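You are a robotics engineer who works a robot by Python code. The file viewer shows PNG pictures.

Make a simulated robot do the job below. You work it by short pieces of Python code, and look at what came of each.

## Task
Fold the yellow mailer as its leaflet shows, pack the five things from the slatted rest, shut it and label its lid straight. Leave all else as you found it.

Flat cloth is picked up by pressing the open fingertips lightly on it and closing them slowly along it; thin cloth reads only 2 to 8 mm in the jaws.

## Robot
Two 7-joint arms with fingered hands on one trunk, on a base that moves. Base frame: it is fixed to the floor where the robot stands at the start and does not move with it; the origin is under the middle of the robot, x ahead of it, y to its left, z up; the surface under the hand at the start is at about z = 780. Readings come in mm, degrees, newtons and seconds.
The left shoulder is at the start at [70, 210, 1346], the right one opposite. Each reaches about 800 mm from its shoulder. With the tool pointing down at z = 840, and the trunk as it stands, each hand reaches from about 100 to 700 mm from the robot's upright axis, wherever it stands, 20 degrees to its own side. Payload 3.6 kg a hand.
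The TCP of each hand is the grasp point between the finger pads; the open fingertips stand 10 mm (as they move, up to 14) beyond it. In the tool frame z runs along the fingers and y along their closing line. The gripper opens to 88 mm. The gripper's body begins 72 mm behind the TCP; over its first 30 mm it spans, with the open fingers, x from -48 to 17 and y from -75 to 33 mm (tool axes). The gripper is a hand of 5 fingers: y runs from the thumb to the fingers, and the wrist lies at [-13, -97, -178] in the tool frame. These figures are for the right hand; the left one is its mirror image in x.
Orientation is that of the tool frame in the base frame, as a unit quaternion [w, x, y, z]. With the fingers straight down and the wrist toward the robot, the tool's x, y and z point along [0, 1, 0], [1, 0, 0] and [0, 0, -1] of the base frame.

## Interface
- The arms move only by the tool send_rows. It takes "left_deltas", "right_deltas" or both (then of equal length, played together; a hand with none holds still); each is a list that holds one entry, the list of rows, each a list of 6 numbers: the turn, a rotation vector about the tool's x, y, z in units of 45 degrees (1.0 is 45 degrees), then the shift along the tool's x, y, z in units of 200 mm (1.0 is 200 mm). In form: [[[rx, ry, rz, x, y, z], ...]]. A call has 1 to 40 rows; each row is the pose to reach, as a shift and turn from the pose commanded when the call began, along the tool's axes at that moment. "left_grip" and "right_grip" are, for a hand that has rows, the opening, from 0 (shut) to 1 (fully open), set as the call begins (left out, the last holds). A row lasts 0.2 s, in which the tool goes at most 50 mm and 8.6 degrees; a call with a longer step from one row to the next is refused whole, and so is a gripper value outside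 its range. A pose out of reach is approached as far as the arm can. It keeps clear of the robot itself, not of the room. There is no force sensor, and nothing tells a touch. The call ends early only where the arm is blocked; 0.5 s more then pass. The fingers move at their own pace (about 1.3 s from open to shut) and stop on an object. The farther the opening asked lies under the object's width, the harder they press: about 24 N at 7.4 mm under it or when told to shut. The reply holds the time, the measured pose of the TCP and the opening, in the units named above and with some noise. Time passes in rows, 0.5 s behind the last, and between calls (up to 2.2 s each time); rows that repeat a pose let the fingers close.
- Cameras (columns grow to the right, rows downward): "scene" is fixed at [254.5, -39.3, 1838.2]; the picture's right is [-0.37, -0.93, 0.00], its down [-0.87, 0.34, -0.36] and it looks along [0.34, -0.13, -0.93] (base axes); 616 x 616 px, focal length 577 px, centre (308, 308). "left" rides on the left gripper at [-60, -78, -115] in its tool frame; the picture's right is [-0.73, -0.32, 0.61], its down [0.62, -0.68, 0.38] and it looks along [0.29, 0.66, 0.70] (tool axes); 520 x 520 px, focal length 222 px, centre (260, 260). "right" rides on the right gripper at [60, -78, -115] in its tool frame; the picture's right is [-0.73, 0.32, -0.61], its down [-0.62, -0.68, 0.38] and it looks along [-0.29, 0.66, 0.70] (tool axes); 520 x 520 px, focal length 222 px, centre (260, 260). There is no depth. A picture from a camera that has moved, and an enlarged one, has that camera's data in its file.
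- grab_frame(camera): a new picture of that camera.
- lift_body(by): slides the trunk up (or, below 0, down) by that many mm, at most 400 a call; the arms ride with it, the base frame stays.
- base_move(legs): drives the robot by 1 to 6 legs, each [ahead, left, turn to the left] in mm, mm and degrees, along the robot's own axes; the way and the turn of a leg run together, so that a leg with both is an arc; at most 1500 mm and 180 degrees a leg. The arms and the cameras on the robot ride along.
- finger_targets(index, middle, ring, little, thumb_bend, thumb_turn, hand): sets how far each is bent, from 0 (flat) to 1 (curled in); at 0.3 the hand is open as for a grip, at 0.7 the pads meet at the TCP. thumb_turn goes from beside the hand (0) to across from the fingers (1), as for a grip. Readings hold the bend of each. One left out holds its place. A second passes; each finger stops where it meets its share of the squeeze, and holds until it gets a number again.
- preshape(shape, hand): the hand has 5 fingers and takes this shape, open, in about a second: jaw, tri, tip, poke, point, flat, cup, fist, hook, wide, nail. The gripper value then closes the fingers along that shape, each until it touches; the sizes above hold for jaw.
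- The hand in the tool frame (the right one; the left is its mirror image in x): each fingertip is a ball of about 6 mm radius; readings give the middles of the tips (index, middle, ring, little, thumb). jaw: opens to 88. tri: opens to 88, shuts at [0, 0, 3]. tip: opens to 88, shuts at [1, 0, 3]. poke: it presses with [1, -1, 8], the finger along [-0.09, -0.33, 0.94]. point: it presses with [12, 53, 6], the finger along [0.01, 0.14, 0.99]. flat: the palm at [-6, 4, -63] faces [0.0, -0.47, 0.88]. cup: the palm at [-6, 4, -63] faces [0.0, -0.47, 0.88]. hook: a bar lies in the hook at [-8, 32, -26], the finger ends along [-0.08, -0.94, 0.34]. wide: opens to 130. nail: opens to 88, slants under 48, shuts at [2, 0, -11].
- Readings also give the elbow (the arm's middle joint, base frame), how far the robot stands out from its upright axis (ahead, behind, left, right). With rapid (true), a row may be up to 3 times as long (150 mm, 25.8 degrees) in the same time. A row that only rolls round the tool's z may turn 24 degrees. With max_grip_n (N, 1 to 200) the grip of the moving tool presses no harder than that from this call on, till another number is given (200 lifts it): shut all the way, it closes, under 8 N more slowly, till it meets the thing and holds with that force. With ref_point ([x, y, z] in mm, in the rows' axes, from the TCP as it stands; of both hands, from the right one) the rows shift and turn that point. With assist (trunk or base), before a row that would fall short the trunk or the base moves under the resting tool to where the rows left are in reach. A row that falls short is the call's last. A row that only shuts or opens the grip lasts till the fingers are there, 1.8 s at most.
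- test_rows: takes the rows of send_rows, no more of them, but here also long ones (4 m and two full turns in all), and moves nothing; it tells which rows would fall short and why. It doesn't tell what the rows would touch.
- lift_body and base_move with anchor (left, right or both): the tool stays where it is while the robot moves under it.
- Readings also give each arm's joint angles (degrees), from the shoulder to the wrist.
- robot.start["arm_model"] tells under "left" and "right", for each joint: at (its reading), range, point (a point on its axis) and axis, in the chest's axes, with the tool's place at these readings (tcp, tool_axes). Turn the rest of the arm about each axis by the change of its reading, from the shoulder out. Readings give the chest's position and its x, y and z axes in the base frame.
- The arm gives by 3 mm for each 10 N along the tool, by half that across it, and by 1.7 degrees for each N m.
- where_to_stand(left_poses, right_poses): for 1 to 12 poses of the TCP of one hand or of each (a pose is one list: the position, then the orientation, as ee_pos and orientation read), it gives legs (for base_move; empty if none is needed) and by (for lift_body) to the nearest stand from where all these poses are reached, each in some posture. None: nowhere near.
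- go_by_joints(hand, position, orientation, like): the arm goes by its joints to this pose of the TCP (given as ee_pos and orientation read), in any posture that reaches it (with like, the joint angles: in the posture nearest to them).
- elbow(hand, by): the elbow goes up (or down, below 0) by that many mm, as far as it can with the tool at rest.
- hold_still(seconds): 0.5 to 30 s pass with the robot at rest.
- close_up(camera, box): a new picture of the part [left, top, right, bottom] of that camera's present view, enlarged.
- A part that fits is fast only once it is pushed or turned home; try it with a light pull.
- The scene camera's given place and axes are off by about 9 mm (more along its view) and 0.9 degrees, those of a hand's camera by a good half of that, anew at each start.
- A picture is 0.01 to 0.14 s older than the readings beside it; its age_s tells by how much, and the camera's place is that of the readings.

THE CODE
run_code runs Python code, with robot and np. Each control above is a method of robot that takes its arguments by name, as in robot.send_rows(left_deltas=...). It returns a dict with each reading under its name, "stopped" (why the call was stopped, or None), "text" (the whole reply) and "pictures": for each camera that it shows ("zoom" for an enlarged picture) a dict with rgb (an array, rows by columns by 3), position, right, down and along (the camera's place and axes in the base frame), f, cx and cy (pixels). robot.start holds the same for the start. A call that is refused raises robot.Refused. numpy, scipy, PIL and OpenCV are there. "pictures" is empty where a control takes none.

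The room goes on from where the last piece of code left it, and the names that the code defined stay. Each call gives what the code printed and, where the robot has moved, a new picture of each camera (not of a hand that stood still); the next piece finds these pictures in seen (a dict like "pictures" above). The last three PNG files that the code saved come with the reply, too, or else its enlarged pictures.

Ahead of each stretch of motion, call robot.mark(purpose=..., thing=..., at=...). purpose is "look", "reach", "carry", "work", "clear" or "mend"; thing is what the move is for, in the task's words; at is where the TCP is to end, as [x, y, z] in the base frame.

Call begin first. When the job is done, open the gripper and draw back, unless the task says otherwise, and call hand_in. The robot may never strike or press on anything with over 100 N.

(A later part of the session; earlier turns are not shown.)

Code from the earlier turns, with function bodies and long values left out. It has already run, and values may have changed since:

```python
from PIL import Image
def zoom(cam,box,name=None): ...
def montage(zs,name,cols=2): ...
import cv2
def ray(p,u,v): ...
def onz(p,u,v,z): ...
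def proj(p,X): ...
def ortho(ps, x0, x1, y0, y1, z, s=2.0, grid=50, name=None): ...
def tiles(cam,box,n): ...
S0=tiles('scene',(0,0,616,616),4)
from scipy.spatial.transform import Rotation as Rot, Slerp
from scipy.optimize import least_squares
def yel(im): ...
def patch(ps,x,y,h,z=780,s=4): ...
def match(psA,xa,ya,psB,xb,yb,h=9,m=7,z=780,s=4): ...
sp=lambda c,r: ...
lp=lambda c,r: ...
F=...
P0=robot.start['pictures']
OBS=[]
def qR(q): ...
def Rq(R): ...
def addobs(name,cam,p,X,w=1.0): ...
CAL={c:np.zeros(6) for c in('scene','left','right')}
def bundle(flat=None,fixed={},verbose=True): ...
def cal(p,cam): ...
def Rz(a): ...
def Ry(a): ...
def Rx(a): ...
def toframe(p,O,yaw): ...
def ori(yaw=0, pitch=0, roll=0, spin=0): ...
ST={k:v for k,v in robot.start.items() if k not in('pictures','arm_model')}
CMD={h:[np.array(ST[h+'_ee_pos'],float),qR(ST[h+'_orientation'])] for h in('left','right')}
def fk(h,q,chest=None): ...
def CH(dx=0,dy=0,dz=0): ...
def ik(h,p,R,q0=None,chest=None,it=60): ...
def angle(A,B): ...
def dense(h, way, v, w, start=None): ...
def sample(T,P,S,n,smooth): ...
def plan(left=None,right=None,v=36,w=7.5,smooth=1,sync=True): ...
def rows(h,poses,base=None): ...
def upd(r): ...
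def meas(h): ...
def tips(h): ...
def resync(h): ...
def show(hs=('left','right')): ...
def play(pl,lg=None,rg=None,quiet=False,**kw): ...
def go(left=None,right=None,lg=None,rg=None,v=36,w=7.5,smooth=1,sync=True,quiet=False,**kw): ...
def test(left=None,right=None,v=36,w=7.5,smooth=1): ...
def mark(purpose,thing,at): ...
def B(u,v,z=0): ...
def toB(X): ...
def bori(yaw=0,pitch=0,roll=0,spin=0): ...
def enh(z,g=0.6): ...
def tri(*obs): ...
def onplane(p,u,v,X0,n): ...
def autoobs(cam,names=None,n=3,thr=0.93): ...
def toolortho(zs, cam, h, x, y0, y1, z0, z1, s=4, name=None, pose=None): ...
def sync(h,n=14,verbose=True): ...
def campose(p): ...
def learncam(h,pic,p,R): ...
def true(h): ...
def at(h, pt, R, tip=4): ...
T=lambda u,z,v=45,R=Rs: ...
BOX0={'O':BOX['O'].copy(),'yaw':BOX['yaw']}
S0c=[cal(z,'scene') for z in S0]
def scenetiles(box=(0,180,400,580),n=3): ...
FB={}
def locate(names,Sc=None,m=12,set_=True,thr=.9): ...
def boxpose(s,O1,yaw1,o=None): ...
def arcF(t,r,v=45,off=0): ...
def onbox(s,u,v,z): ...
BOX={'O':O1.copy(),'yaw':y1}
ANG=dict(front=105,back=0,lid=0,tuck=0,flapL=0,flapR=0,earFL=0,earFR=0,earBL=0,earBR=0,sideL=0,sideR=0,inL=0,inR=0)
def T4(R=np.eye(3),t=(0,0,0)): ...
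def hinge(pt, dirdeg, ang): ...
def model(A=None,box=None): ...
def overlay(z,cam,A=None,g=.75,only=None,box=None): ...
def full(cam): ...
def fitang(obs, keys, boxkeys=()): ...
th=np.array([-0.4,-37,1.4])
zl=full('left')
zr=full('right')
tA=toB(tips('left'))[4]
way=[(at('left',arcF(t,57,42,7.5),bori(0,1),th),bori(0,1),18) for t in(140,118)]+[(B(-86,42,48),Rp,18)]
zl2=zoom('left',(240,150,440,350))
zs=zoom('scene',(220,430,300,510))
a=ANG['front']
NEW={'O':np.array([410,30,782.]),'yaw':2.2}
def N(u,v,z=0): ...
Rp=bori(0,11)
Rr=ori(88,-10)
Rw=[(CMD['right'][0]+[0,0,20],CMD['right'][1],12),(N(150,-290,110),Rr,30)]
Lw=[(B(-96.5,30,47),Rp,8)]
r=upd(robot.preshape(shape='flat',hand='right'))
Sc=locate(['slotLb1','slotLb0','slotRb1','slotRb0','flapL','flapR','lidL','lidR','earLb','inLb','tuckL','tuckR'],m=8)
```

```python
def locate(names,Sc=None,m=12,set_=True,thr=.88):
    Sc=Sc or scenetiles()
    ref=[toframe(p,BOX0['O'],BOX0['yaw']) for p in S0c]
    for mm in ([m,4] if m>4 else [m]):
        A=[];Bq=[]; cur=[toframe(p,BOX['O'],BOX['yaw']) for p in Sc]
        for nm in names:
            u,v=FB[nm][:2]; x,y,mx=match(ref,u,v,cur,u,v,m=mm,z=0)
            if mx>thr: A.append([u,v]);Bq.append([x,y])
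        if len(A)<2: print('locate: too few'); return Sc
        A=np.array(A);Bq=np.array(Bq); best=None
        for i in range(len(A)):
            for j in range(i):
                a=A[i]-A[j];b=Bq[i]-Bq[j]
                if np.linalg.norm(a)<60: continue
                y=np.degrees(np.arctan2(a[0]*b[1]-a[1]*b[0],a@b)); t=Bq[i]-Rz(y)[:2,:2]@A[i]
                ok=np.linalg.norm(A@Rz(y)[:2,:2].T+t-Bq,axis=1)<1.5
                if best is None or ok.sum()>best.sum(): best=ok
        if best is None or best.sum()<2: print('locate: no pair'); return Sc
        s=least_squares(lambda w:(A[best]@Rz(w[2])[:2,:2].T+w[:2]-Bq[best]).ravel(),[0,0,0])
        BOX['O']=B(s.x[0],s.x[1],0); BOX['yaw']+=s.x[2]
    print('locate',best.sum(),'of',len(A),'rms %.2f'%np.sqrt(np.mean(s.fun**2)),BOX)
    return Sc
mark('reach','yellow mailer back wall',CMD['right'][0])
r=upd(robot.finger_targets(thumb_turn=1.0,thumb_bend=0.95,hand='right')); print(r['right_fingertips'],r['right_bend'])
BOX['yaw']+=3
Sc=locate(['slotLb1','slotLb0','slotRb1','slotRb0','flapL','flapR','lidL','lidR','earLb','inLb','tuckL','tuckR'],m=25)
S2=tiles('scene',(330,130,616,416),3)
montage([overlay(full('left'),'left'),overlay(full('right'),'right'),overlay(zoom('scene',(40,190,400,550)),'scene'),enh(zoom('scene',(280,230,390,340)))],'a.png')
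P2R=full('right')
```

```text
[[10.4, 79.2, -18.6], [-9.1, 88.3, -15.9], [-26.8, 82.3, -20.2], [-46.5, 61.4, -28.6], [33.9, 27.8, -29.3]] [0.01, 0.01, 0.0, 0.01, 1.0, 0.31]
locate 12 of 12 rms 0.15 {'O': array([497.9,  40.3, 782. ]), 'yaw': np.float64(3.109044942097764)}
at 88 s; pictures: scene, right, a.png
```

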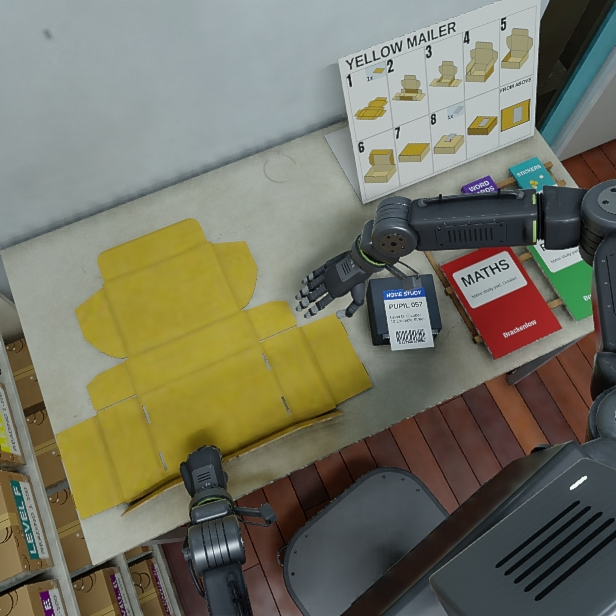

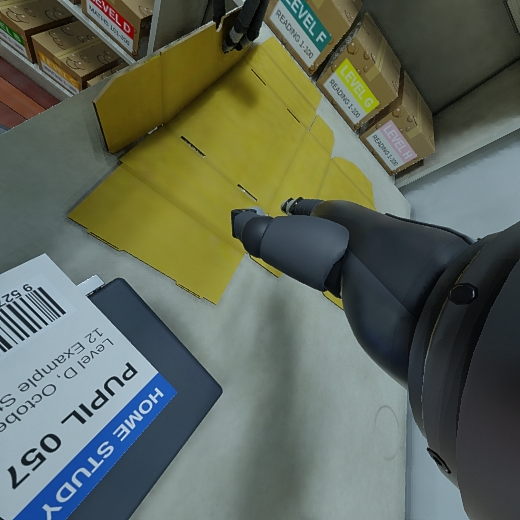

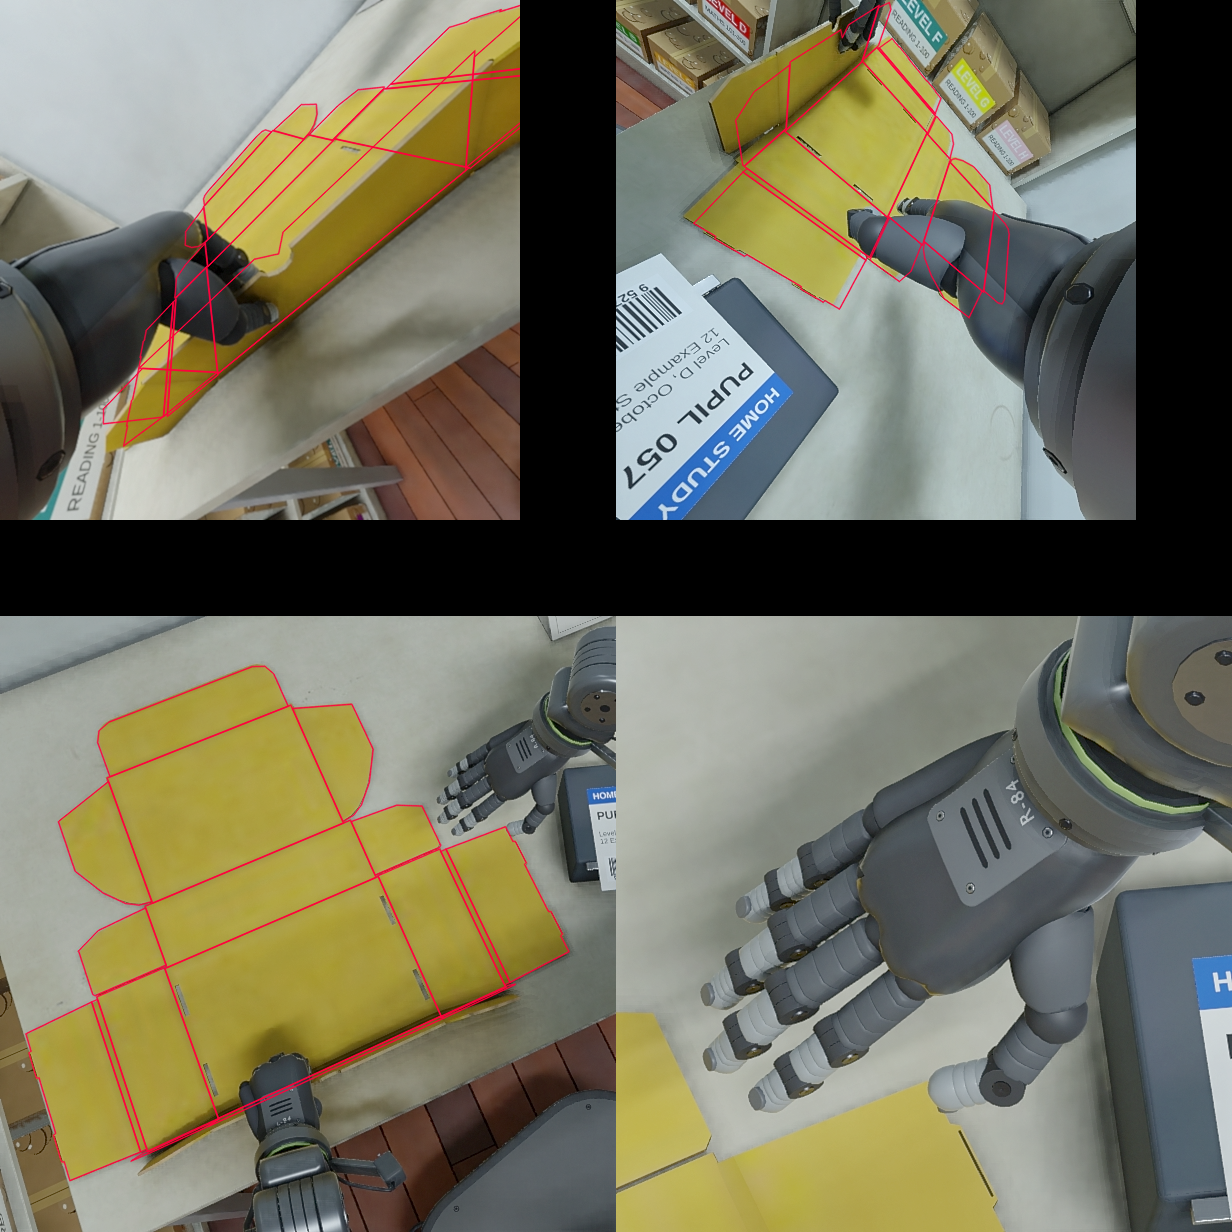

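```python
FLAT=set(F)
def autoobs2(cam,tag,names,Sraw,thr=.9,m=14,n=3):
    p=full(cam); zc=[cal(z,cam) for z in tiles(cam,(0,0,520,520),n)]; pc=cal(p,cam); Sc=[cal(z,'scene') for z in Sraw]; got=[]
    z0=BOX['O'][2]
    for nm in names:
        X=B(FB[nm][0],FB[nm][1],0); uv=proj(pc,X)
        if not(12<uv[0]<508 and 12<uv[1]<508) or (X-pc['position'])@pc['along']<0: continue
        x,y,mx=match(Sc,X[0],X[1],zc,X[0],X[1],z=z0,m=m)
        if mx>thr:
            key=nm+tag; FLAT.add(key)
            if not any(o[0]==key and o[1]=='scene' for o in OBS):
                o,d=ray(P0['scene'],*proj(cal(P0['scene'],'scene'),X)); addobs(key,'scene',P0['scene'],o+100*d)
            o,d=ray(p,*proj(pc,[x,y,z0])); addobs(key,cam,p,o+100*d); got.append((nm,round(float(x-X[0]),1),round(float(y-X[1]),1)))
    print(cam,got)
Sraw=tiles('scene',(0,180,400,580),3)
nm=['slotLb1','slotLb0','slotLf1','slotLf0','slotRb1','slotRb0','slotRf0','flapR','lidR','notchR','slitRb','tuckR','tuckL','inLb','earLb','flapL']
FB['inRb']=np.array([79.4,-279,0]);FB['inRf']=np.array([-79.4,-279,0]);FB['earRb']=np.array([142,-203,0]); nm+=['inRb','inRf','earRb']
autoobs2('right','_2',nm,Sraw); autoobs2('left','_2',nm,Sraw)
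r=upd(robot.hold_still(seconds=.5)); print(r['right_fingertips'],r['right_bend'])
montage([enh(full('right'))],'a.png',1)
```

```text
right [('slotRb0', -8.8, -0.2), ('slotRf0', -9.2, 0.5), ('earLb', -8.5, -2.0), ('flapL', -8.8, -1.5), ('inRb', -9.8, -1.2), ('inRf', -9.2, 0.8), ('earRb', -9.8, 0.0)]
left [('slotRb1', -6.0, 2.5), ('slotRb0', -4.2, 2.5), ('flapR', -6.8, 2.8), ('lidR', -9.8, 3.0), ('tuckR', -10.2, 2.0), ('tuckL', -13.2, -0.5), ('inRb', -4.0, 1.0), ('earRb', -4.5, 2.2)]
[[10.4, 79.2, -18.6], [-9.1, 88.3, -15.9], [-26.8, 82.3, -20.2], [-46.5, 61.4, -28.6], [33.9, 27.8, -29.3]] [0.01, 0.01, 0.0, 0.01, 1.0, 0.3]
at 88 s; pictures: scene, a.png
```

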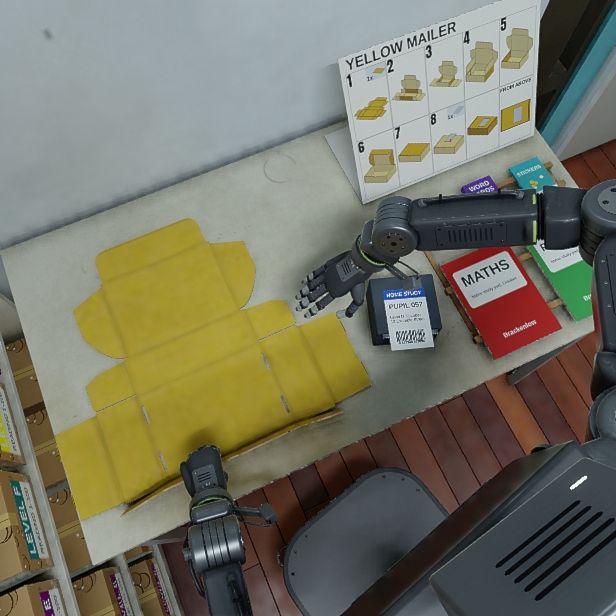

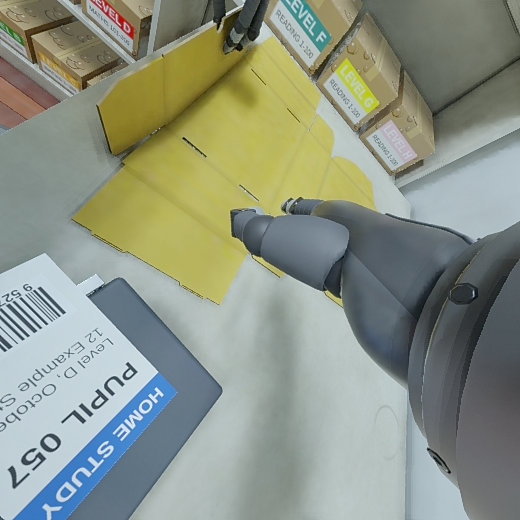

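```python
CALprev={k:v.copy() for k,v in CAL.items()}
PT,zt=bundle(flat=FLAT)
C1=(PT['slotLb1']+PT['slotLf0']+PT['slotRb1']+PT['slotRf0'])/4; print(C1,BOX0)
a=(PT['slotLb1']-PT['slotLf0'])+(PT['slotRb1']-PT['slotRf0']); print(np.degrees(np.arctan2(a[1],a[0])))
# residuals in mm
for n,cam,o,Rc,uv,w in OBS:
    if n.endswith('_2') and cam!='scene':
        dR=Rot.from_rotvec(np.radians(CAL[cam][3:])).as_matrix(); oo=o+Rc@CAL[cam][:3]; d=Rc@dR@np.r_[uv,1]; X=oo+d*(zt-oo[2])/d[2]; print(n,cam,X-PT[n])
# the hands as the scene camera sees them
z=zoom('scene',(280,230,390,340)); im=enh(z).copy()
for t in tips('right'):
    u=proj(cal(z,'scene'),t); cv2.circle(im,(int(u[0]),int(u[1])),4,(255,0,0),-1)
Image.fromarray(im).save('a.png')
```

```text
scene [ 6.71 19.81 11.8   0.22  0.12  0.2 ]
left [10.74  1.33  2.84 -0.32 -0.73 -0.67]
right [-1.05  7.08  5.47 -0.24  0.56  0.03]
zt 774.4878581705831 +- 2.964410660255121 rms 0.7381469981844079
[519.3  31.2 774.5] {'O': array([521.2,  36.6, 782.7]), 'yaw': -3.6}
-3.87682145527932
slotRb0_2 right [0.2 0.  0.2]
slotRf0_2 right [-0.3  0.8 -0.1]
earLb_2 right [ 0.7  1.2 -0. ]
flapL_2 right [ 0.8  1.4 -0. ]
inRb_2 right [-0.4 -0.5  0.3]
inRf_2 right [-0.1  0.2 -0.1]
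earRb_2 right [-0.4 -0.1  0.1]
slotRb1_2 left [-3.3  1.3  0.2]
slotRb0_2 left [-2.1  1.1  0.2]
flapR_2 left [-2.6  1.3  0.1]
lidR_2 left [-4.8  1.9  0.1]
tuckR_2 left [-4.2  1.2  0.1]
tuckL_2 left [-5.8  0.7  0. ]
inRb_2 left [-1.5  1.1  0.3]
earRb_2 left [-1.4  0.8  0.1]
at 88 s; pictures: a.png
```

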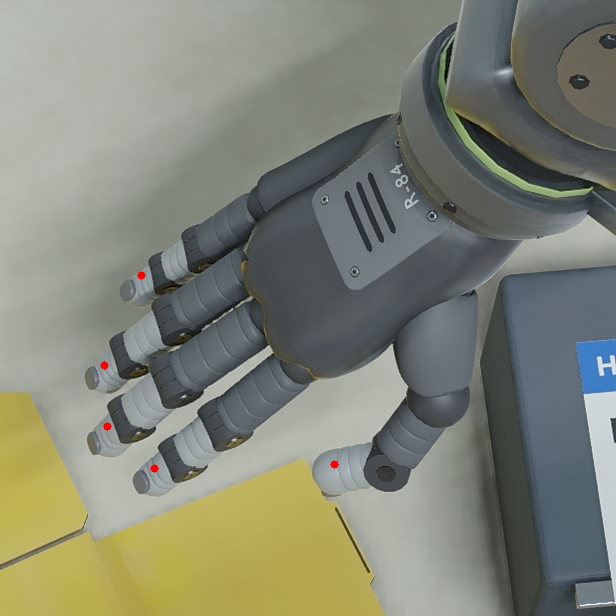

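```python
zF=z
def ep(o):
    if o[1]=='scene': return None
    if o[0].endswith('_2') or '_e2' in o[0]: return 2
    if '_e' in o[0]: return int(o[0].split('_e')[1][0])
    return 0 if np.linalg.norm(o[2]-np.array(P0[o[1]]['position']))<5 else 1
TIPOBS=[]
def addtip(z,uv,X,e):
    Rc=campose(P0['scene'])[1]; o,d=ray(z,*uv); d=Rc.T@d; TIPOBS.append((d[:2]/d[2],np.array(X),e))
for uv,X in zip([(151,477),(105,437),(102,374),(137,286),(331,471)],tips('right')): addtip(zF,uv,X,2)
EPOCH=2; EOFF={}
def bundle2(verbose=True,sig=4):
    names=sorted({o[0] for o in OBS if sum(1 for q in OBS if q[0]==o[0])>1}); idx={n:i for i,n in enumerate(names)}
    X0=[]
    for n in names:
        o=[o for o in OBS if o[0]==n][0]; d=o[3]@np.r_[o[4],1]; X0.append(PTg.get(n,o[2]+d*(782-o[2][2])/d[2]))
    cams=['scene','left','right']; ne=EPOCH; os_,Rs_=campose(P0['scene']); ctr=np.array([450,0,0])
    def E(v,e):
        if e in(None,0): return np.eye(3),np.zeros(3)
        w=v[19+3*(e-1):22+3*(e-1)]; R=Rz(w[2]); return R,ctr-R@ctr+[w[0],w[1],0]
    eps=[ep(o) for o in OBS]
    def f(v):
        c={k:v[6*i:6*i+6] for i,k in enumerate(cams)}; zt=v[18]; X=v[19+3*ne:].reshape(-1,3); res=[]
        dR={k:Rot.from_rotvec(np.radians(c[k][3:])).as_matrix() for k in cams}; Es={e:E(v,e) for e in[None]+list(range(ne+1))}
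        for (n,cam,o,Rc,uv,w),e in zip(OBS,eps):
            if n not in idx: continue
            R,t=Es[e]; d=(Rc@dR[cam]).T@(R.T@(X[idx[n]]-t)-(o+Rc@c[cam][:3]))
            res+=list(w*(d[:2]/d[2]-uv)/(0.0005 if cam=='scene' else 0.004))
        for uv,Xt,e in TIPOBS:
            R,t=Es[e]; d=(Rs_@dR['scene']).T@(R@Xt+t-(os_+Rs_@c['scene'][:3])); res+=list((d[:2]/d[2]-uv)/0.0015)
        for k in cams:
            m=1 if k=='scene' else .55
            res+=list(c[k][:3]/(m*np.array([5,5,9.])))+list(c[k][3:]/(m*.55))
        res.append((zt-782.5)/.7)
        pw=np.zeros(3)
        for e in range(ne):
            w=v[19+3*e:22+3*e]; res+=list((w-pw)/[sig,sig,sig/10]); pw=w
        for n in names:
            if n in FLAT: res.append((X[idx[n],2]-zt)/.3)
        return np.array(res)
    v0=np.r_[np.zeros(18),782.5,np.zeros(3*ne),np.array(X0).ravel()]
    s=least_squares(f,v0); v=s.x
    for i,k in enumerate(cams): CAL[k]=v[6*i:6*i+6].copy()
    if verbose:
        for k in cams: print(k,np.array2string(CAL[k],precision=2))
        print('zt',v[18],'epochs',np.round(v[19:19+3*ne].reshape(-1,3),2).tolist(),'cost',s.cost)
    # express the scene camera in the present reading frame
    R,t=E(v,ne); o=R.T@(os_+Rs_@CAL['scene'][:3]-t); Rc=R.T@Rs_@Rot.from_rotvec(np.radians(CAL['scene'][3:])).as_matrix()
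    CAL['scene']=np.r_[Rs_.T@(o-os_),np.degrees(Rot.from_matrix(Rs_.T@Rc).as_rotvec())]
    return {n:R.T@(v[19+3*ne+3*i:22+3*ne+3*i]-t) for n,i in idx.items()},v[18]
PTg={}
bundle2(sig=.05); PT,zt=bundle2(sig=4)
C1=(PT['slotLb1']+PT['slotLf0']+PT['slotRb1']+PT['slotRf0'])/4; print(C1)
a=(PT['slotLb1']-PT['slotLf0'])+(PT['slotRb1']-PT['slotRf0']); print(np.degrees(np.arctan2(a[1],a[0])))
im=enh(zF).copy()
for t in tips('right'):
    u=proj(cal(zF,'scene'),t); cv2.circle(im,(int(u[0]),int(u[1])),4,(255,0,0),-1)
Image.fromarray(im).save('a.png')
```

```text
scene [ 6.63  8.83  2.56 -0.25  0.13  0.39]
left [ 4.13 -0.87 -2.04 -0.19 -0.62 -0.45]
right [ 2.85  3.95 -0.57 -0.32  0.56  0.15]
zt 782.2338491332047 epochs [[-0.02, -0.01, 0.0], [-0.01, -0.02, 0.0]] cost 32.56620868805328
scene [ 3.55  3.23  4.14 -0.54  0.27  0.66]
left [ 1.53 -2.56  0.76 -0.05 -0.3  -0.13]
right [ 2.58  1.71 -0.14 -0.59  0.62  0.32]
zt 782.4456816914371 epochs [[-1.78, -0.67, 0.06], [0.88, -0.27, 0.08]] cost 17.556437355118117
[519.8  33.3 782.4]
-4.536500398582861
at 88 s; pictures: a.png
```

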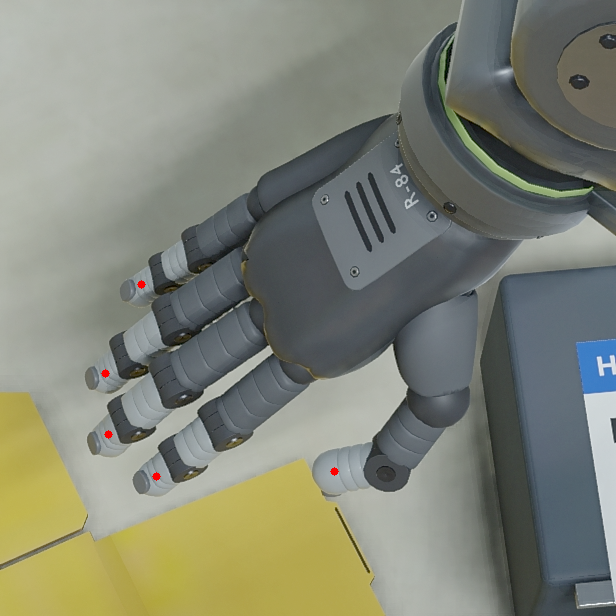

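```python
def rebase():
    global BOX0,S0c
    C1=(PT['slotLb1']+PT['slotLf0']+PT['slotRb1']+PT['slotRf0'])/4
    a=(PT['slotLb1']-PT['slotLf0'])+(PT['slotRb1']-PT['slotRf0'])
    BOX0={'O':C1,'yaw':np.degrees(np.arctan2(a[1],a[0]))}; S0c=[cal(z,'scene') for z in S0]; BOX['O'][2]=C1[2]
rebase()
FL=['slotLb1','slotLb0','slotRb1','slotRb0','flapL','flapR','lidL','lidR','earLb','inLb','tuckL','tuckR']
Sc=locate(FL,m=14)
pL,RL=CMD['left']; gb=toB(pL); print('grip in box',gb)
NEW={'O':np.array([410,36,782.4]),'yaw':2.2}
dy=NEW['yaw']-BOX['yaw']-1
pEnd=N(*gb); REnd=Rz(dy)@RL
Rup=Rx(-6)@REnd
Lw=[(pL+[-6,0,25],RL,12),(pEnd+[-6,2,105],Rup,16)]
idx=np.array([10.4,79.2,-18.6])
Rr=ori(98,-9)
Rw=[(at('right',N(147,-232,30),Rr,idx),Rr,10)]
test(left=Lw,right=Rw)
p=Rw[-1][0]; print('cam',p+Rr@[60,-78,-115],'flange',p+Rr@[-13,-57,-92],'thumb',p+Rr@[42,12,-33])
```

```text
locate 11 of 11 rms 0.05 {'O': array([497.5,  38.4, 782.4]), 'yaw': np.float64(2.639832020319751)}
grip in box [-96.7  32.1  46.6]
11 rows; left hand would fall short: row 10, 11 (row 10: joint 4 at its end (1 is at the shoulder); short by 12.0 mm and 0.0 degrees; the last pose is in reach with the trunk moved by 50.0 mm; with assist the robot looks for a place from which the rows are in reach)
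left fingertips at the last pose, as now bent (base frame): [[309.0, 59.0, 932.0], [309.0, 76.0, 930.0], [309.0, 89.0, 931.0], [306.0, 102.0, 940.0], [300.0, 65.0, 930.0]]
right fingertips at the last pose, as now bent (base frame): [[566.0, -190.0, 813.0], [584.0, -179.0, 809.0], [602.0, -182.0, 813.0], [624.0, -198.0, 825.0], [550.0, -242.0, 831.0]]
cam [ 536.2 -335.9  932.2] flange [ 606.1 -308.8  906.2] thumb [ 543.4 -258.1  837.1]
at 88 s; pictures: scene, 550_zoom.png, 551_zoom.png, 552_zoom.png
```

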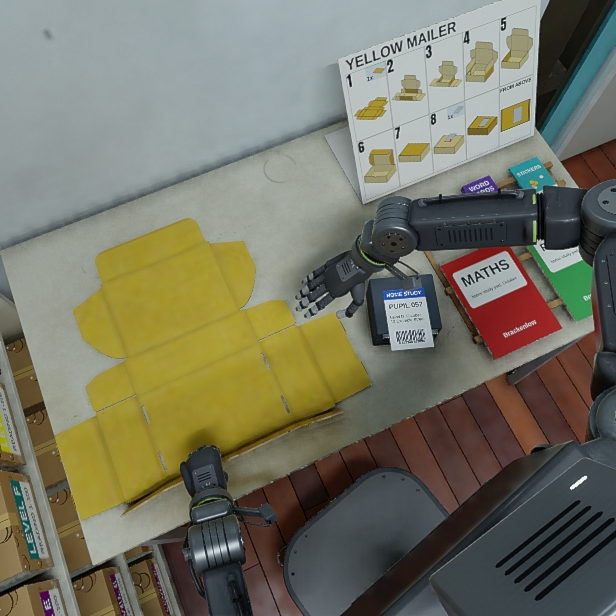

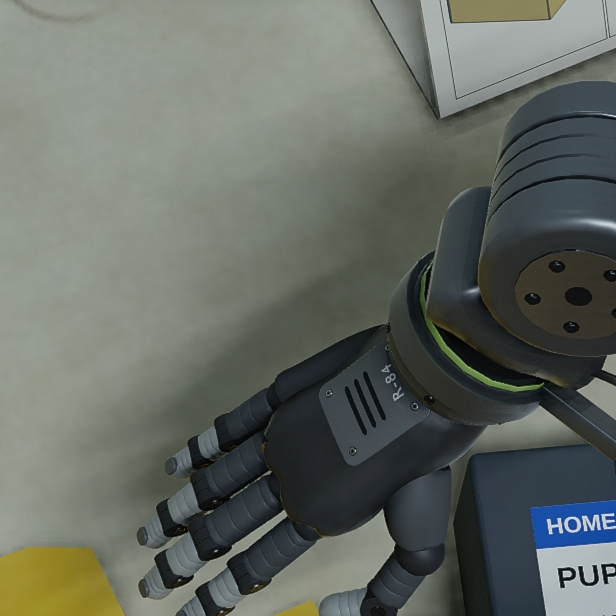

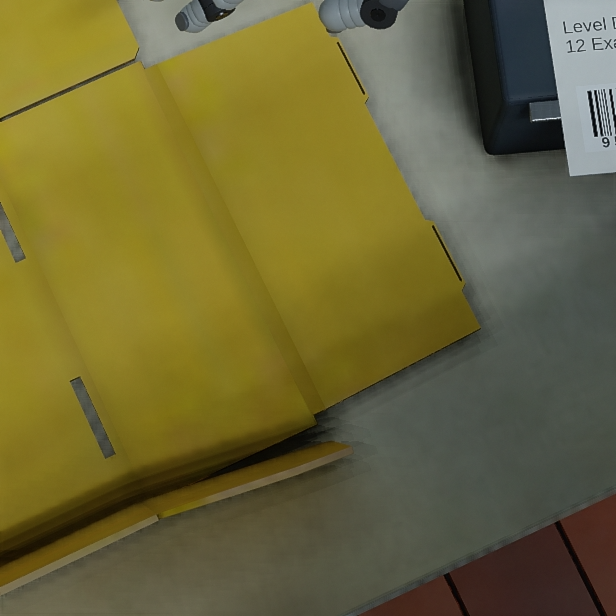

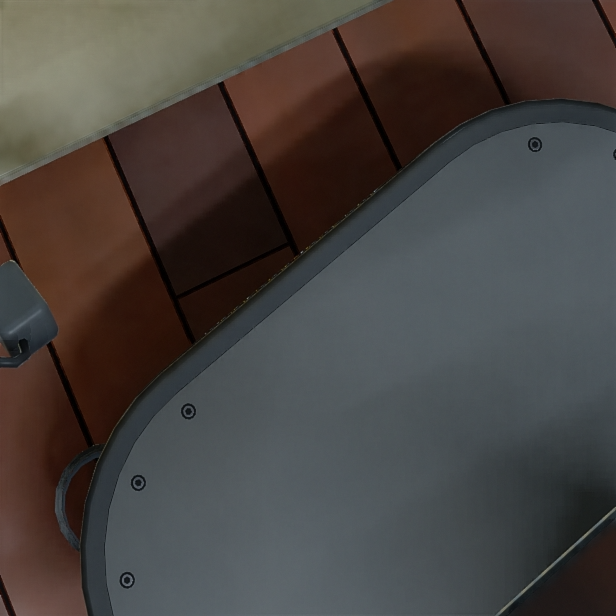

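```python
NEW={'O':np.array([440,36,782.4]),'yaw':2.2}
pEnd=N(*gb); Rup=Rx(-6)@Ry(-4)@REnd
Lw=[(pL+[-5,0,25],RL,12),(pEnd+[-4,2,100],Rup,15)]
Rw=[(at('right',N(147,-232,30),Rr,idx),Rr,10)]
test(left=Lw,right=Rw)
mark('work','yellow mailer',Lw[-1][0])
go(left=Lw,right=Rw)
BOX.update(O=NEW['O'].copy(),yaw=NEW['yaw'])
zs=zoom('scene',(40,190,400,550))
montage([enh(zs),enh(zoom('right',(130,120,390,380)))],'a.png')
```

```text
11 rows; every row is in reach
left fingertips at the last pose, as now bent (base frame): [[341.0, 59.0, 927.0], [342.0, 76.0, 925.0], [341.0, 89.0, 926.0], [337.0, 102.0, 935.0], [332.0, 65.0, 925.0]]
right fingertips at the last pose, as now bent (base frame): [[596.0, -190.0, 813.0], [614.0, -179.0, 809.0], [632.0, -182.0, 813.0], [654.0, -198.0, 825.0], [580.0, -242.0, 831.0]]
TEXT ["left joints allow a turn about the tool's z of: [260.0, 0.0]", "right joints allow a turn about the tool's z of: [20.0, -50.0]"]
left at [339.4  66.  929.7] err [ 1.2 -0.4  0.7] 0.1 deg w 0.0 q [-34.  29.  -5. 143.  18. -50.  11.] elbow [ -88.  146. 1037.]
right at [ 616.2 -268.6  806.9] err [-1.2  0.5  0.5] 0.2 deg w 42.4 q [ 56.  44. -86.  69. 103. -49. -71.] elbow [ 437. -494. 1144.]
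t 91.9 chest [68.4, -182.1, 1275.4]
at 92 s; pictures: scene, right, left, a.png
```

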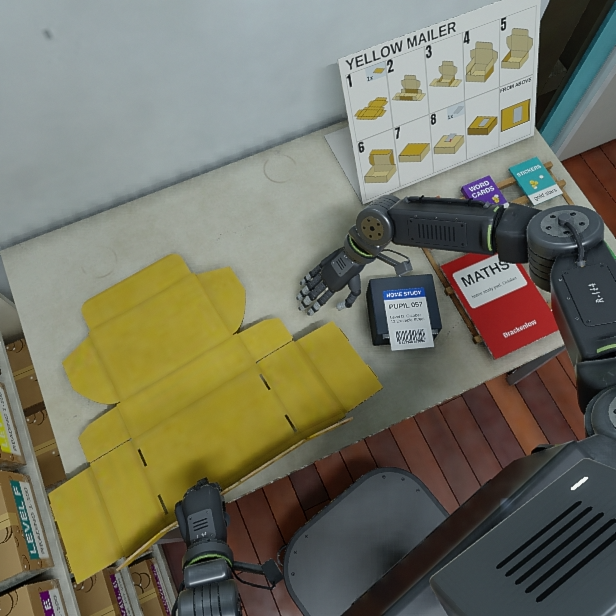

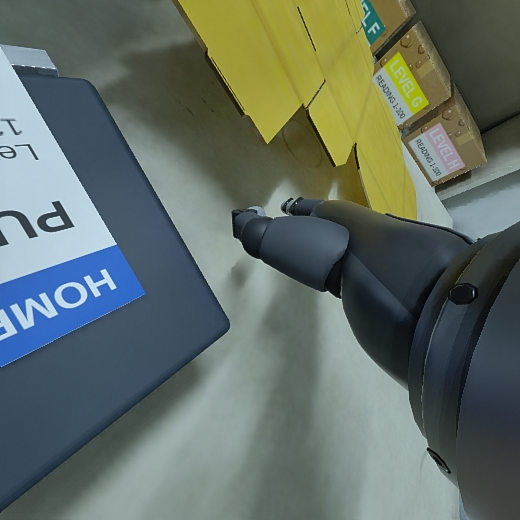

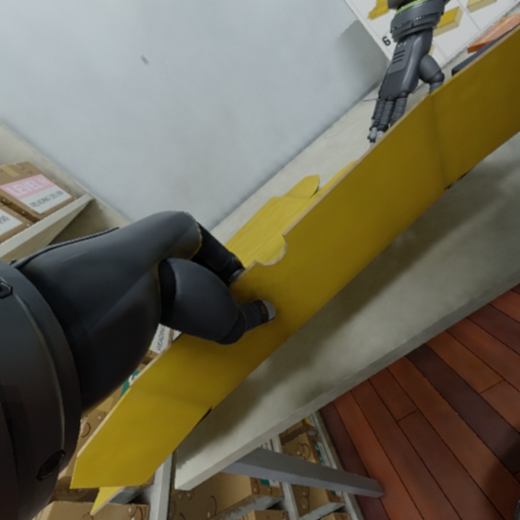

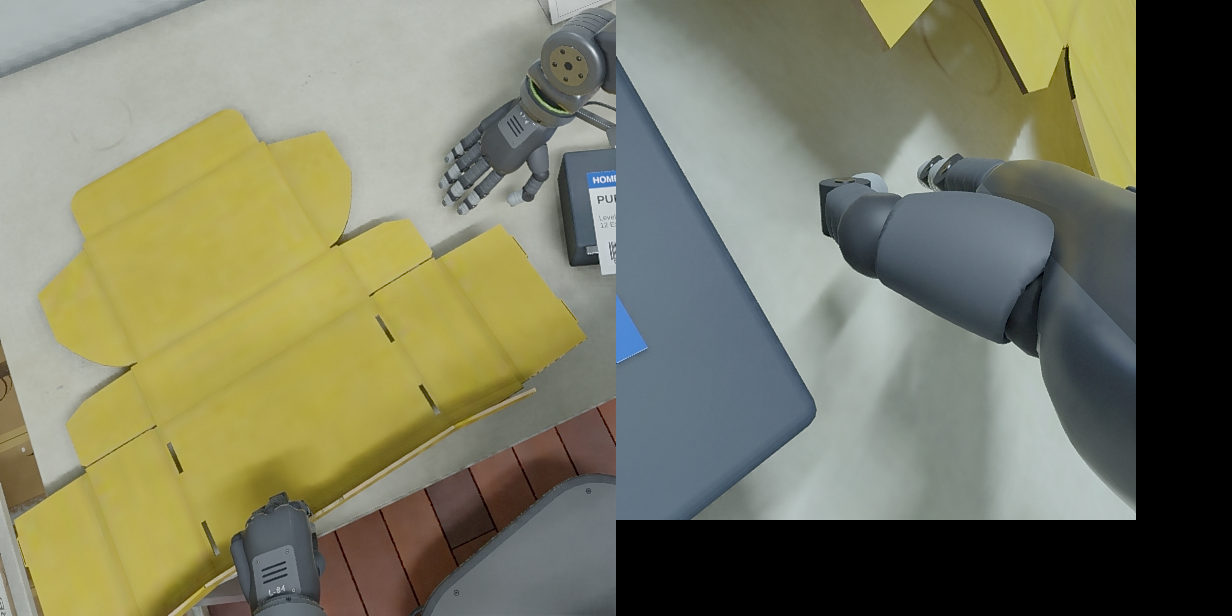

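```python
zr=full('right')
ob=[(zs,'scene',uv,'floor',xy) for uv,xy in[((376,317),(62.4,-119)),((393,341),(27.6,-119)),((421,386),(-27.6,-119)),((437,413),(-62.4,-119)),((170,443),(62.4,119)),((181,472),(27.6,119)),((204,521),(-27.6,119)),((216,554),(-62.4,119))]]
ob+=[(zs,'scene',(501,225),'inR',(72.5,79.5)),(zs,'scene',(585,340),'inR',(72.5,-79.5)),(zr,'right',(268,144),'inR',(72.5,79.5)),
 (zs,'scene',(407,220),'earBR',(81,57)),(zs,'scene',(385,222),'earBR',(55,70)),(zr,'right',(335,166),'earBR',(81,57)),(zr,'right',(345,164),'earBR',(55,70)),
 (zs,'scene',(323,131),'flapR',(66.5,136)),(zs,'scene',(38,298),'flapL',(66.5,-136)),(zs,'scene',(262,143),'lid',(165,-113.5)),(zs,'scene',(84,239),'lid',(165,113.5))]
BOX['yaw']=9;BOX['tilt']=14;BOX['roll']=-3;BOX['O'][2]=850
fitang(ob,['back','lid','sideR'],['x','y','z','yaw','tilt','roll'])
Fr,Po=model()
for n in('back','earBR','flapR','inR'): print(n,Po[n].round().tolist())
montage([overlay(zs,'scene'),overlay(zr,'right')],'a.png')
```

```text
{'back': 0.6, 'lid': 5.2, 'sideR': -0.7} {'O': array([429.9,  49.5, 861.3]), 'yaw': np.float64(8.964706488737011), 'tilt': np.float64(14.380558712904886), 'roll': np.float64(-2.37583704533061)} res [1.  1.2 1.6 1.  1.7 1.2 1.9 0.7 0.9 1.7 0.5 2.8 2.4 1.7 1.6 2.9 2.8 2.5 5.2]
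back [[531.0, -58.0, 845.0], [603.0, -46.0, 827.0], [563.0, 194.0, 817.0], [491.0, 183.0, 835.0]]
earBR [[534.0, -57.0, 844.0], [547.0, -135.0, 848.0], [550.0, -137.0, 847.0], [600.0, -129.0, 835.0], [608.0, -101.0, 831.0], [601.0, -47.0, 828.0]]
flapR [[604.0, -38.0, 827.0], [608.0, -51.0, 827.0], [618.0, -63.0, 826.0], [643.0, -78.0, 824.0], [682.0, -92.0, 819.0], [746.0, -82.0, 809.0], [758.0, -13.0, 803.0]]
inR [[384.0, -167.0, 889.0], [400.0, -238.0, 890.0], [418.0, -235.0, 885.0], [420.0, -237.0, 885.0], [446.0, -233.0, 878.0], [447.0, -230.0, 878.0], [504.0, -221.0, 863.0], [506.0, -223.0, 863.0], [533.0, -219.0, 856.0], [533.0, -216.0, 856.0], [552.0, -214.0, 851.0], [543.0, -141.0, 848.0]]
at 92 s; pictures: a.png
```

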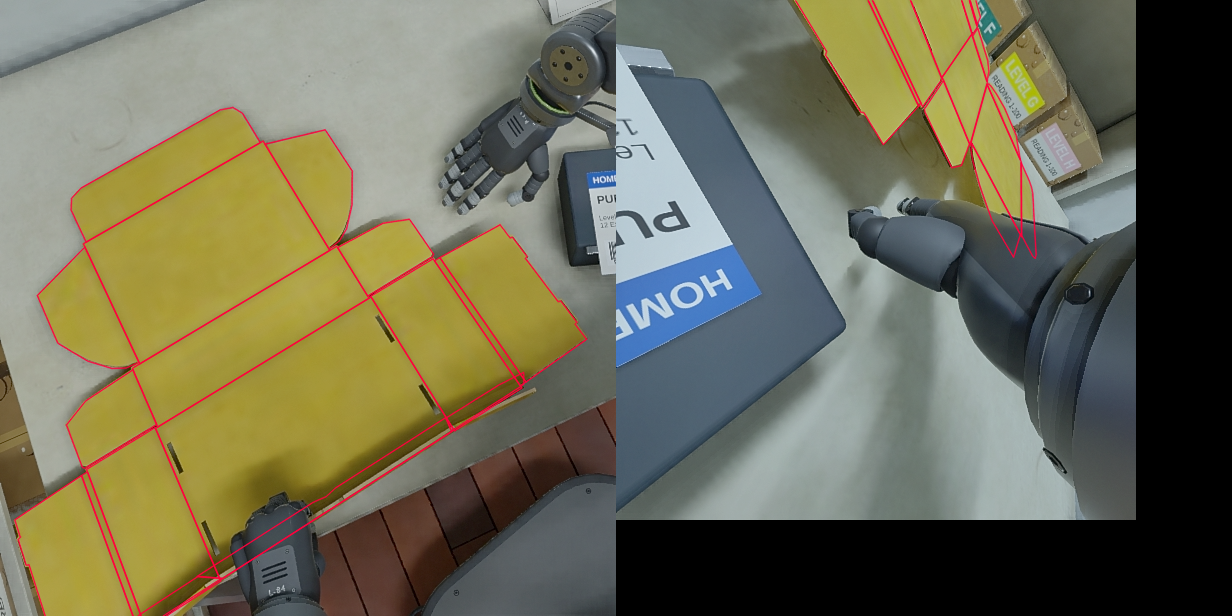

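```python
pL,RL=CMD['left']
NEW={'O':np.array([437,39,782.4]),'yaw':3.0}
R1=Rz(-10)@RL; R2=Rz(-8)@REnd
Rr1=ori(98,-6); Rr2=ori(98,2)
pl1=plan(left=[(pL+[0,0,-4],R1,2)],right=[(at('right',N(146,-200,9),Rr1,idx),Rr1,14),(at('right',N(146,-135,9),Rr1,idx),Rr1,14),(at('right',N(146,-106,7.5),Rr2,idx),Rr2,12)],w=2.5,sync=False)
mark('reach','yellow mailer back wall',pl1['right'][-1][0])
play(pl1,quiet=True)
mark('carry','yellow mailer',[340.5,66,830])
go(left=[(np.array([341,66,850]),R2,18),(np.array([341,66,831]),R2,8)])
BOX.update(O=NEW['O'].copy()+[0,0,10],yaw=NEW['yaw'],tilt=-5,roll=0)
zs=zoom('scene',(40,190,400,550))
montage([enh(zs),enh(zoom('right',(130,60,390,320)))],'a.png'); print(tips('right'))
```

```text
TEXT ["left joints allow a turn about the tool's z of: [260.0, -20.0]", "right joints allow a turn about the tool's z of: [20.0, -20.0]"]
TEXT ["left joints allow a turn about the tool's z of: [250.0, -40.0]"]
left at [342.   66.1 830.1] err [ 1.   0.1 -0.9] 0.4 deg w 0.0 q [-30.  31. -14. 125.  18. -38.   1.] elbow [ -69.  159. 1029.]
t 97.3 chest [67.5, -182.0, 1274.7]
[[ 589.1  -59.1  788.9]
 [ 606.3  -48.   786.3]
 [ 624.7  -51.7  790.5]
 [ 646.4  -69.2  798.9]
 [ 572.8 -114.2  798.2]]
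at 97 s; pictures: scene, right, left, a.png
```

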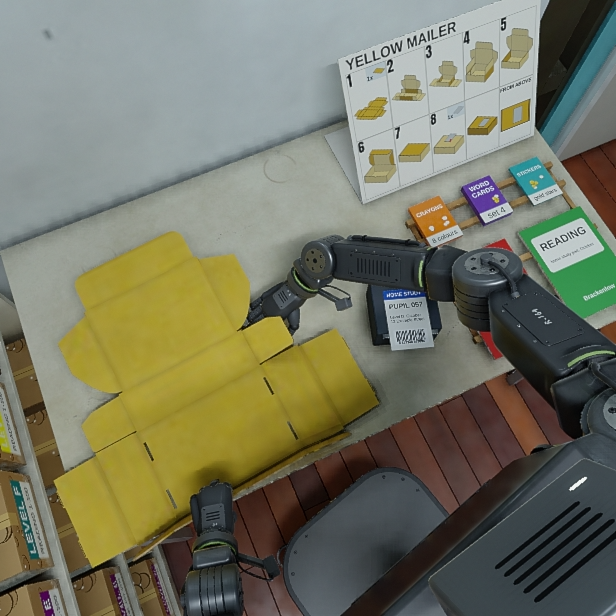

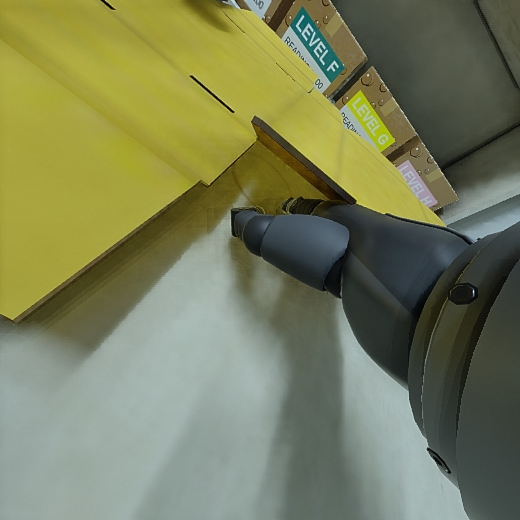

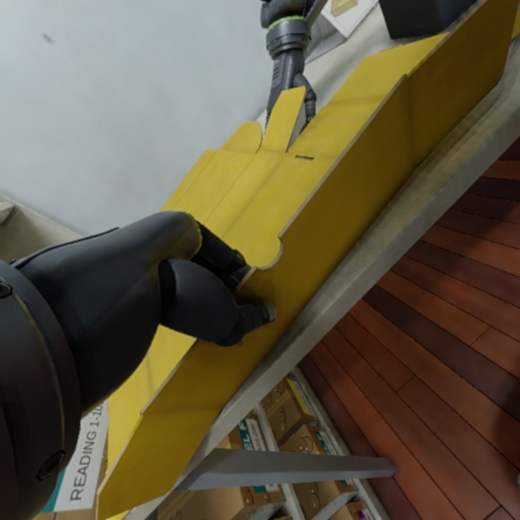

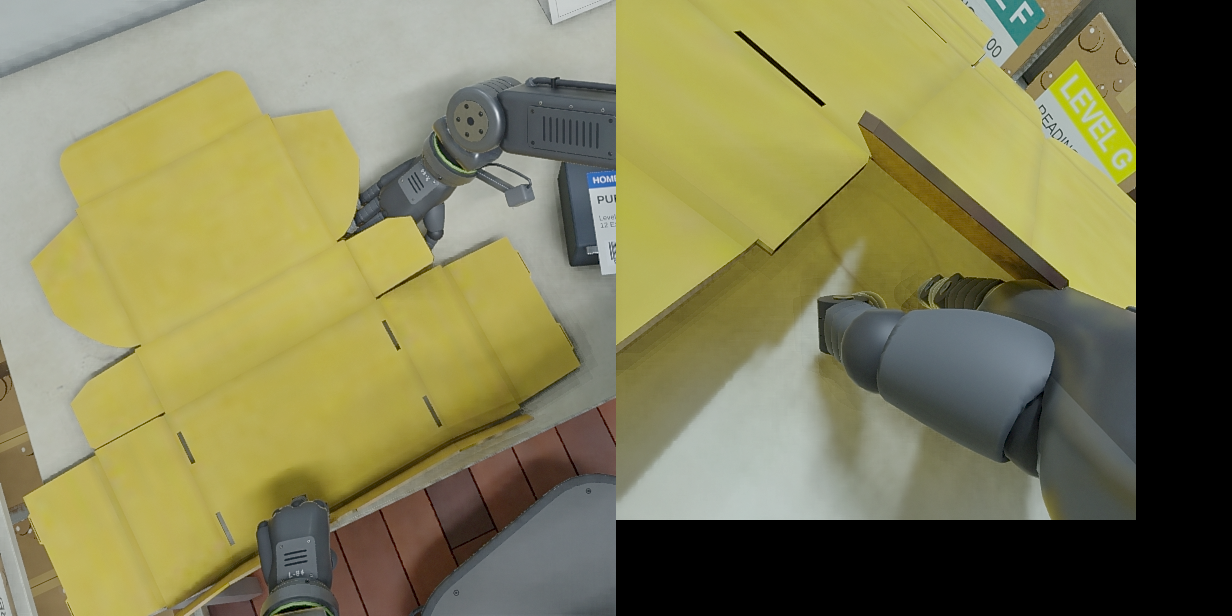

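```python
zr=full('right')
def slots(z,pts): return [(z,'scene',uv,'floor',xy) for uv,xy in zip(pts,[(62.4,-119),(27.6,-119),(-27.6,-119),(-62.4,-119),(62.4,119),(27.6,119),(-27.6,119),(-62.4,119)]) if uv]
ob=slots(zs,[(384,322),(399,350),(424,397),(439,426),(180,432),(193,463),(218,513),(232,544)])
ob+=[(zs,'scene',(505,238),'inR',(72.5,79.5)),(zs,'scene',(579,365),'inR',(72.5,-79.5)),(zr,'right',(17,319),'inR',(72.5,79.5)),
 (zs,'scene',(409,216),'earBR',(81,57)),(zs,'scene',(386,220),'earBR',(55,70)),(zr,'right',(357,203),'earBR',(81,57)),(zr,'right',(257,117),'earBR',(81,5)),
 (zs,'scene',(331,110),'flapR',(66.5,136)),(zs,'scene',(32,263),'flapL',(66.5,-136)),(zs,'scene',(270,117),'lid',(165,-113.5)),(zs,'scene',(77,216),'lid',(165,113.5)),
 (zr,'right',(191,76),'floor',(27.6,-119)),(zr,'right',(233,112),'floor',(62.4,-119))]
BOX['yaw']=8
fitang(ob,['back','lid','sideR','earBR'],['x','y','z','yaw','tilt','roll'])
Fr,Po=model()
for n in('floor','back','earBR'): print(n,Po[n].round().tolist())
montage([overlay(zs,'scene'),overlay(zr,'right')],'a.png')
print((np.linalg.inv(Fr['back'])@np.c_[tips('right'),np.ones(5)].T).T[:,:3])
```

```text
{'back': 1.6, 'lid': -2.5, 'sideR': -1.7, 'earBR': 23.4} {'O': array([437.7,  47.6, 794.5]), 'yaw': np.float64(6.811313811507906), 'tilt': np.float64(-7.238982363777458), 'roll': np.float64(-2.884104618935919)} res [1.3 0.8 0.6 1.3 1.8 1.1 0.8 0.8 1.3 1.7 1.6 2.2 1.5 1.2 0.6 1.9 2.5 3.1 3.8 0.6 1.7]
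floor [[368.0, -86.0, 790.0], [340.0, 161.0, 778.0], [507.0, 181.0, 799.0], [535.0, -66.0, 811.0]]
back [[535.0, -63.0, 811.0], [609.0, -55.0, 823.0], [581.0, 188.0, 811.0], [508.0, 179.0, 799.0]]
earBR [[538.0, -63.0, 812.0], [541.0, -134.0, 846.0], [543.0, -136.0, 848.0], [594.0, -129.0, 855.0], [606.0, -105.0, 846.0], [607.0, -55.0, 822.0]]
[[  50.1 -122.6  -30.4]
 [  67.9 -113.5  -35.3]
 [  86.1 -119.3  -34.3]
 [ 106.7 -139.6  -30. ]
 [  29.  -176.   -20.4]]
at 97 s; pictures: a.png
```

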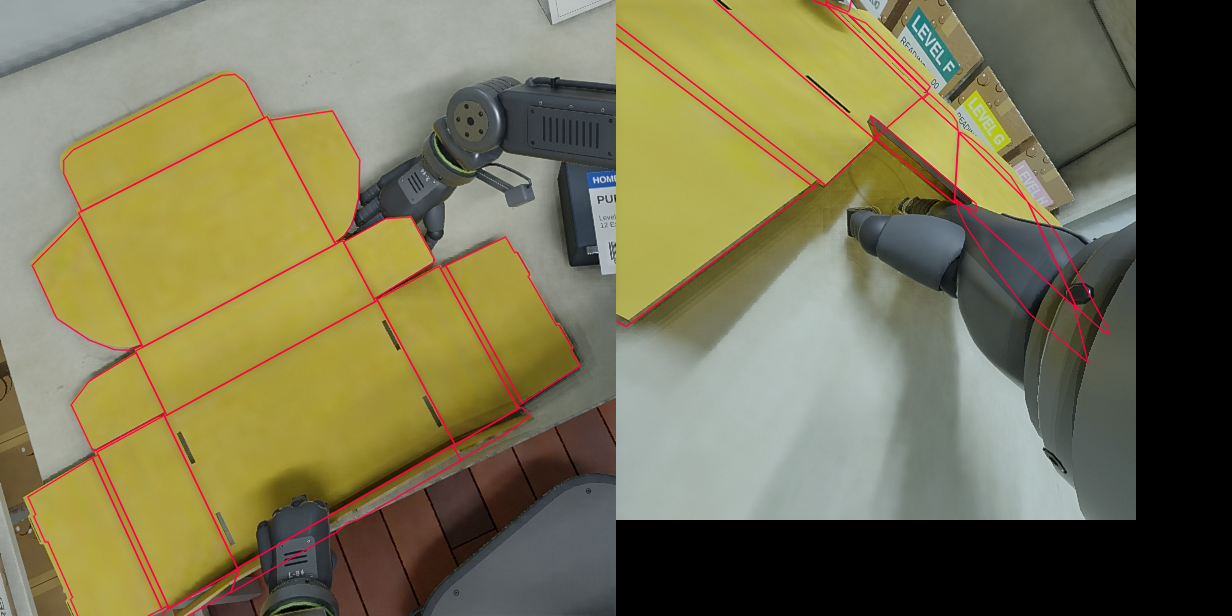

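```python
BOX.update(O=np.array([438.5,47.5,782.4]),tilt=0,roll=0)
pL,RL=CMD['left']; Rpin=bori(-4,11)
mark('reach','yellow mailer floor',B(-12,-55,3))
play({'left':[(pL,RL)]},lg=0.25,quiet=True,max_grip_n=200)
go(left=[(pL+[-3,0,46],RL,22),(B(-50,-20,104),Rpin,30),(B(-14,-55,62),Rpin,30)],quiet=True)
go(left=[(B(-12,-55,28),Rpin,18),(B(-12,-55,3.5),Rpin,7)],lg=0.03)
zs=zoom('scene',(40,190,400,550)); zr=full('right')
ANG.update(back=12,lid=0,sideR=0,earBR=35)
Sc=locate(['slotLb1','slotLb0','slotLf1','slotLf0','slotRb1','slotRb0','inLb','inRb','inRf'],m=14)
montage([overlay(zs,'scene'),overlay(zr,'right')],'a.png'); print(toB(tips('left')))
```

```text
TEXT ["left joints allow a turn about the tool's z of: [250.0, -40.0]"]
TEXT ["left joints allow a turn about the tool's z of: [290.0, -30.0]"]
TEXT ["left joints allow a turn about the tool's z of: [280.0, -30.0]"]
left at [432.2  -7.8 790.6] err [-0.9  0.7  4.7] 0.5 deg w 5.9 q [-12.  14. -31. 107. -16. -45.  29.] elbow [ 25.  81. 977.]
t 103.0 chest [67.0, -182.8, 1275.4]
locate: too few
[[-13.2 -58.9   7.3]
 [ -7.5 -44.7   8.1]
 [ -5.8 -31.2   8.1]
 [ -7.  -18.5  18.8]
 [-22.5 -52.3   5.8]]
at 103 s; pictures: scene, left, a.png
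```

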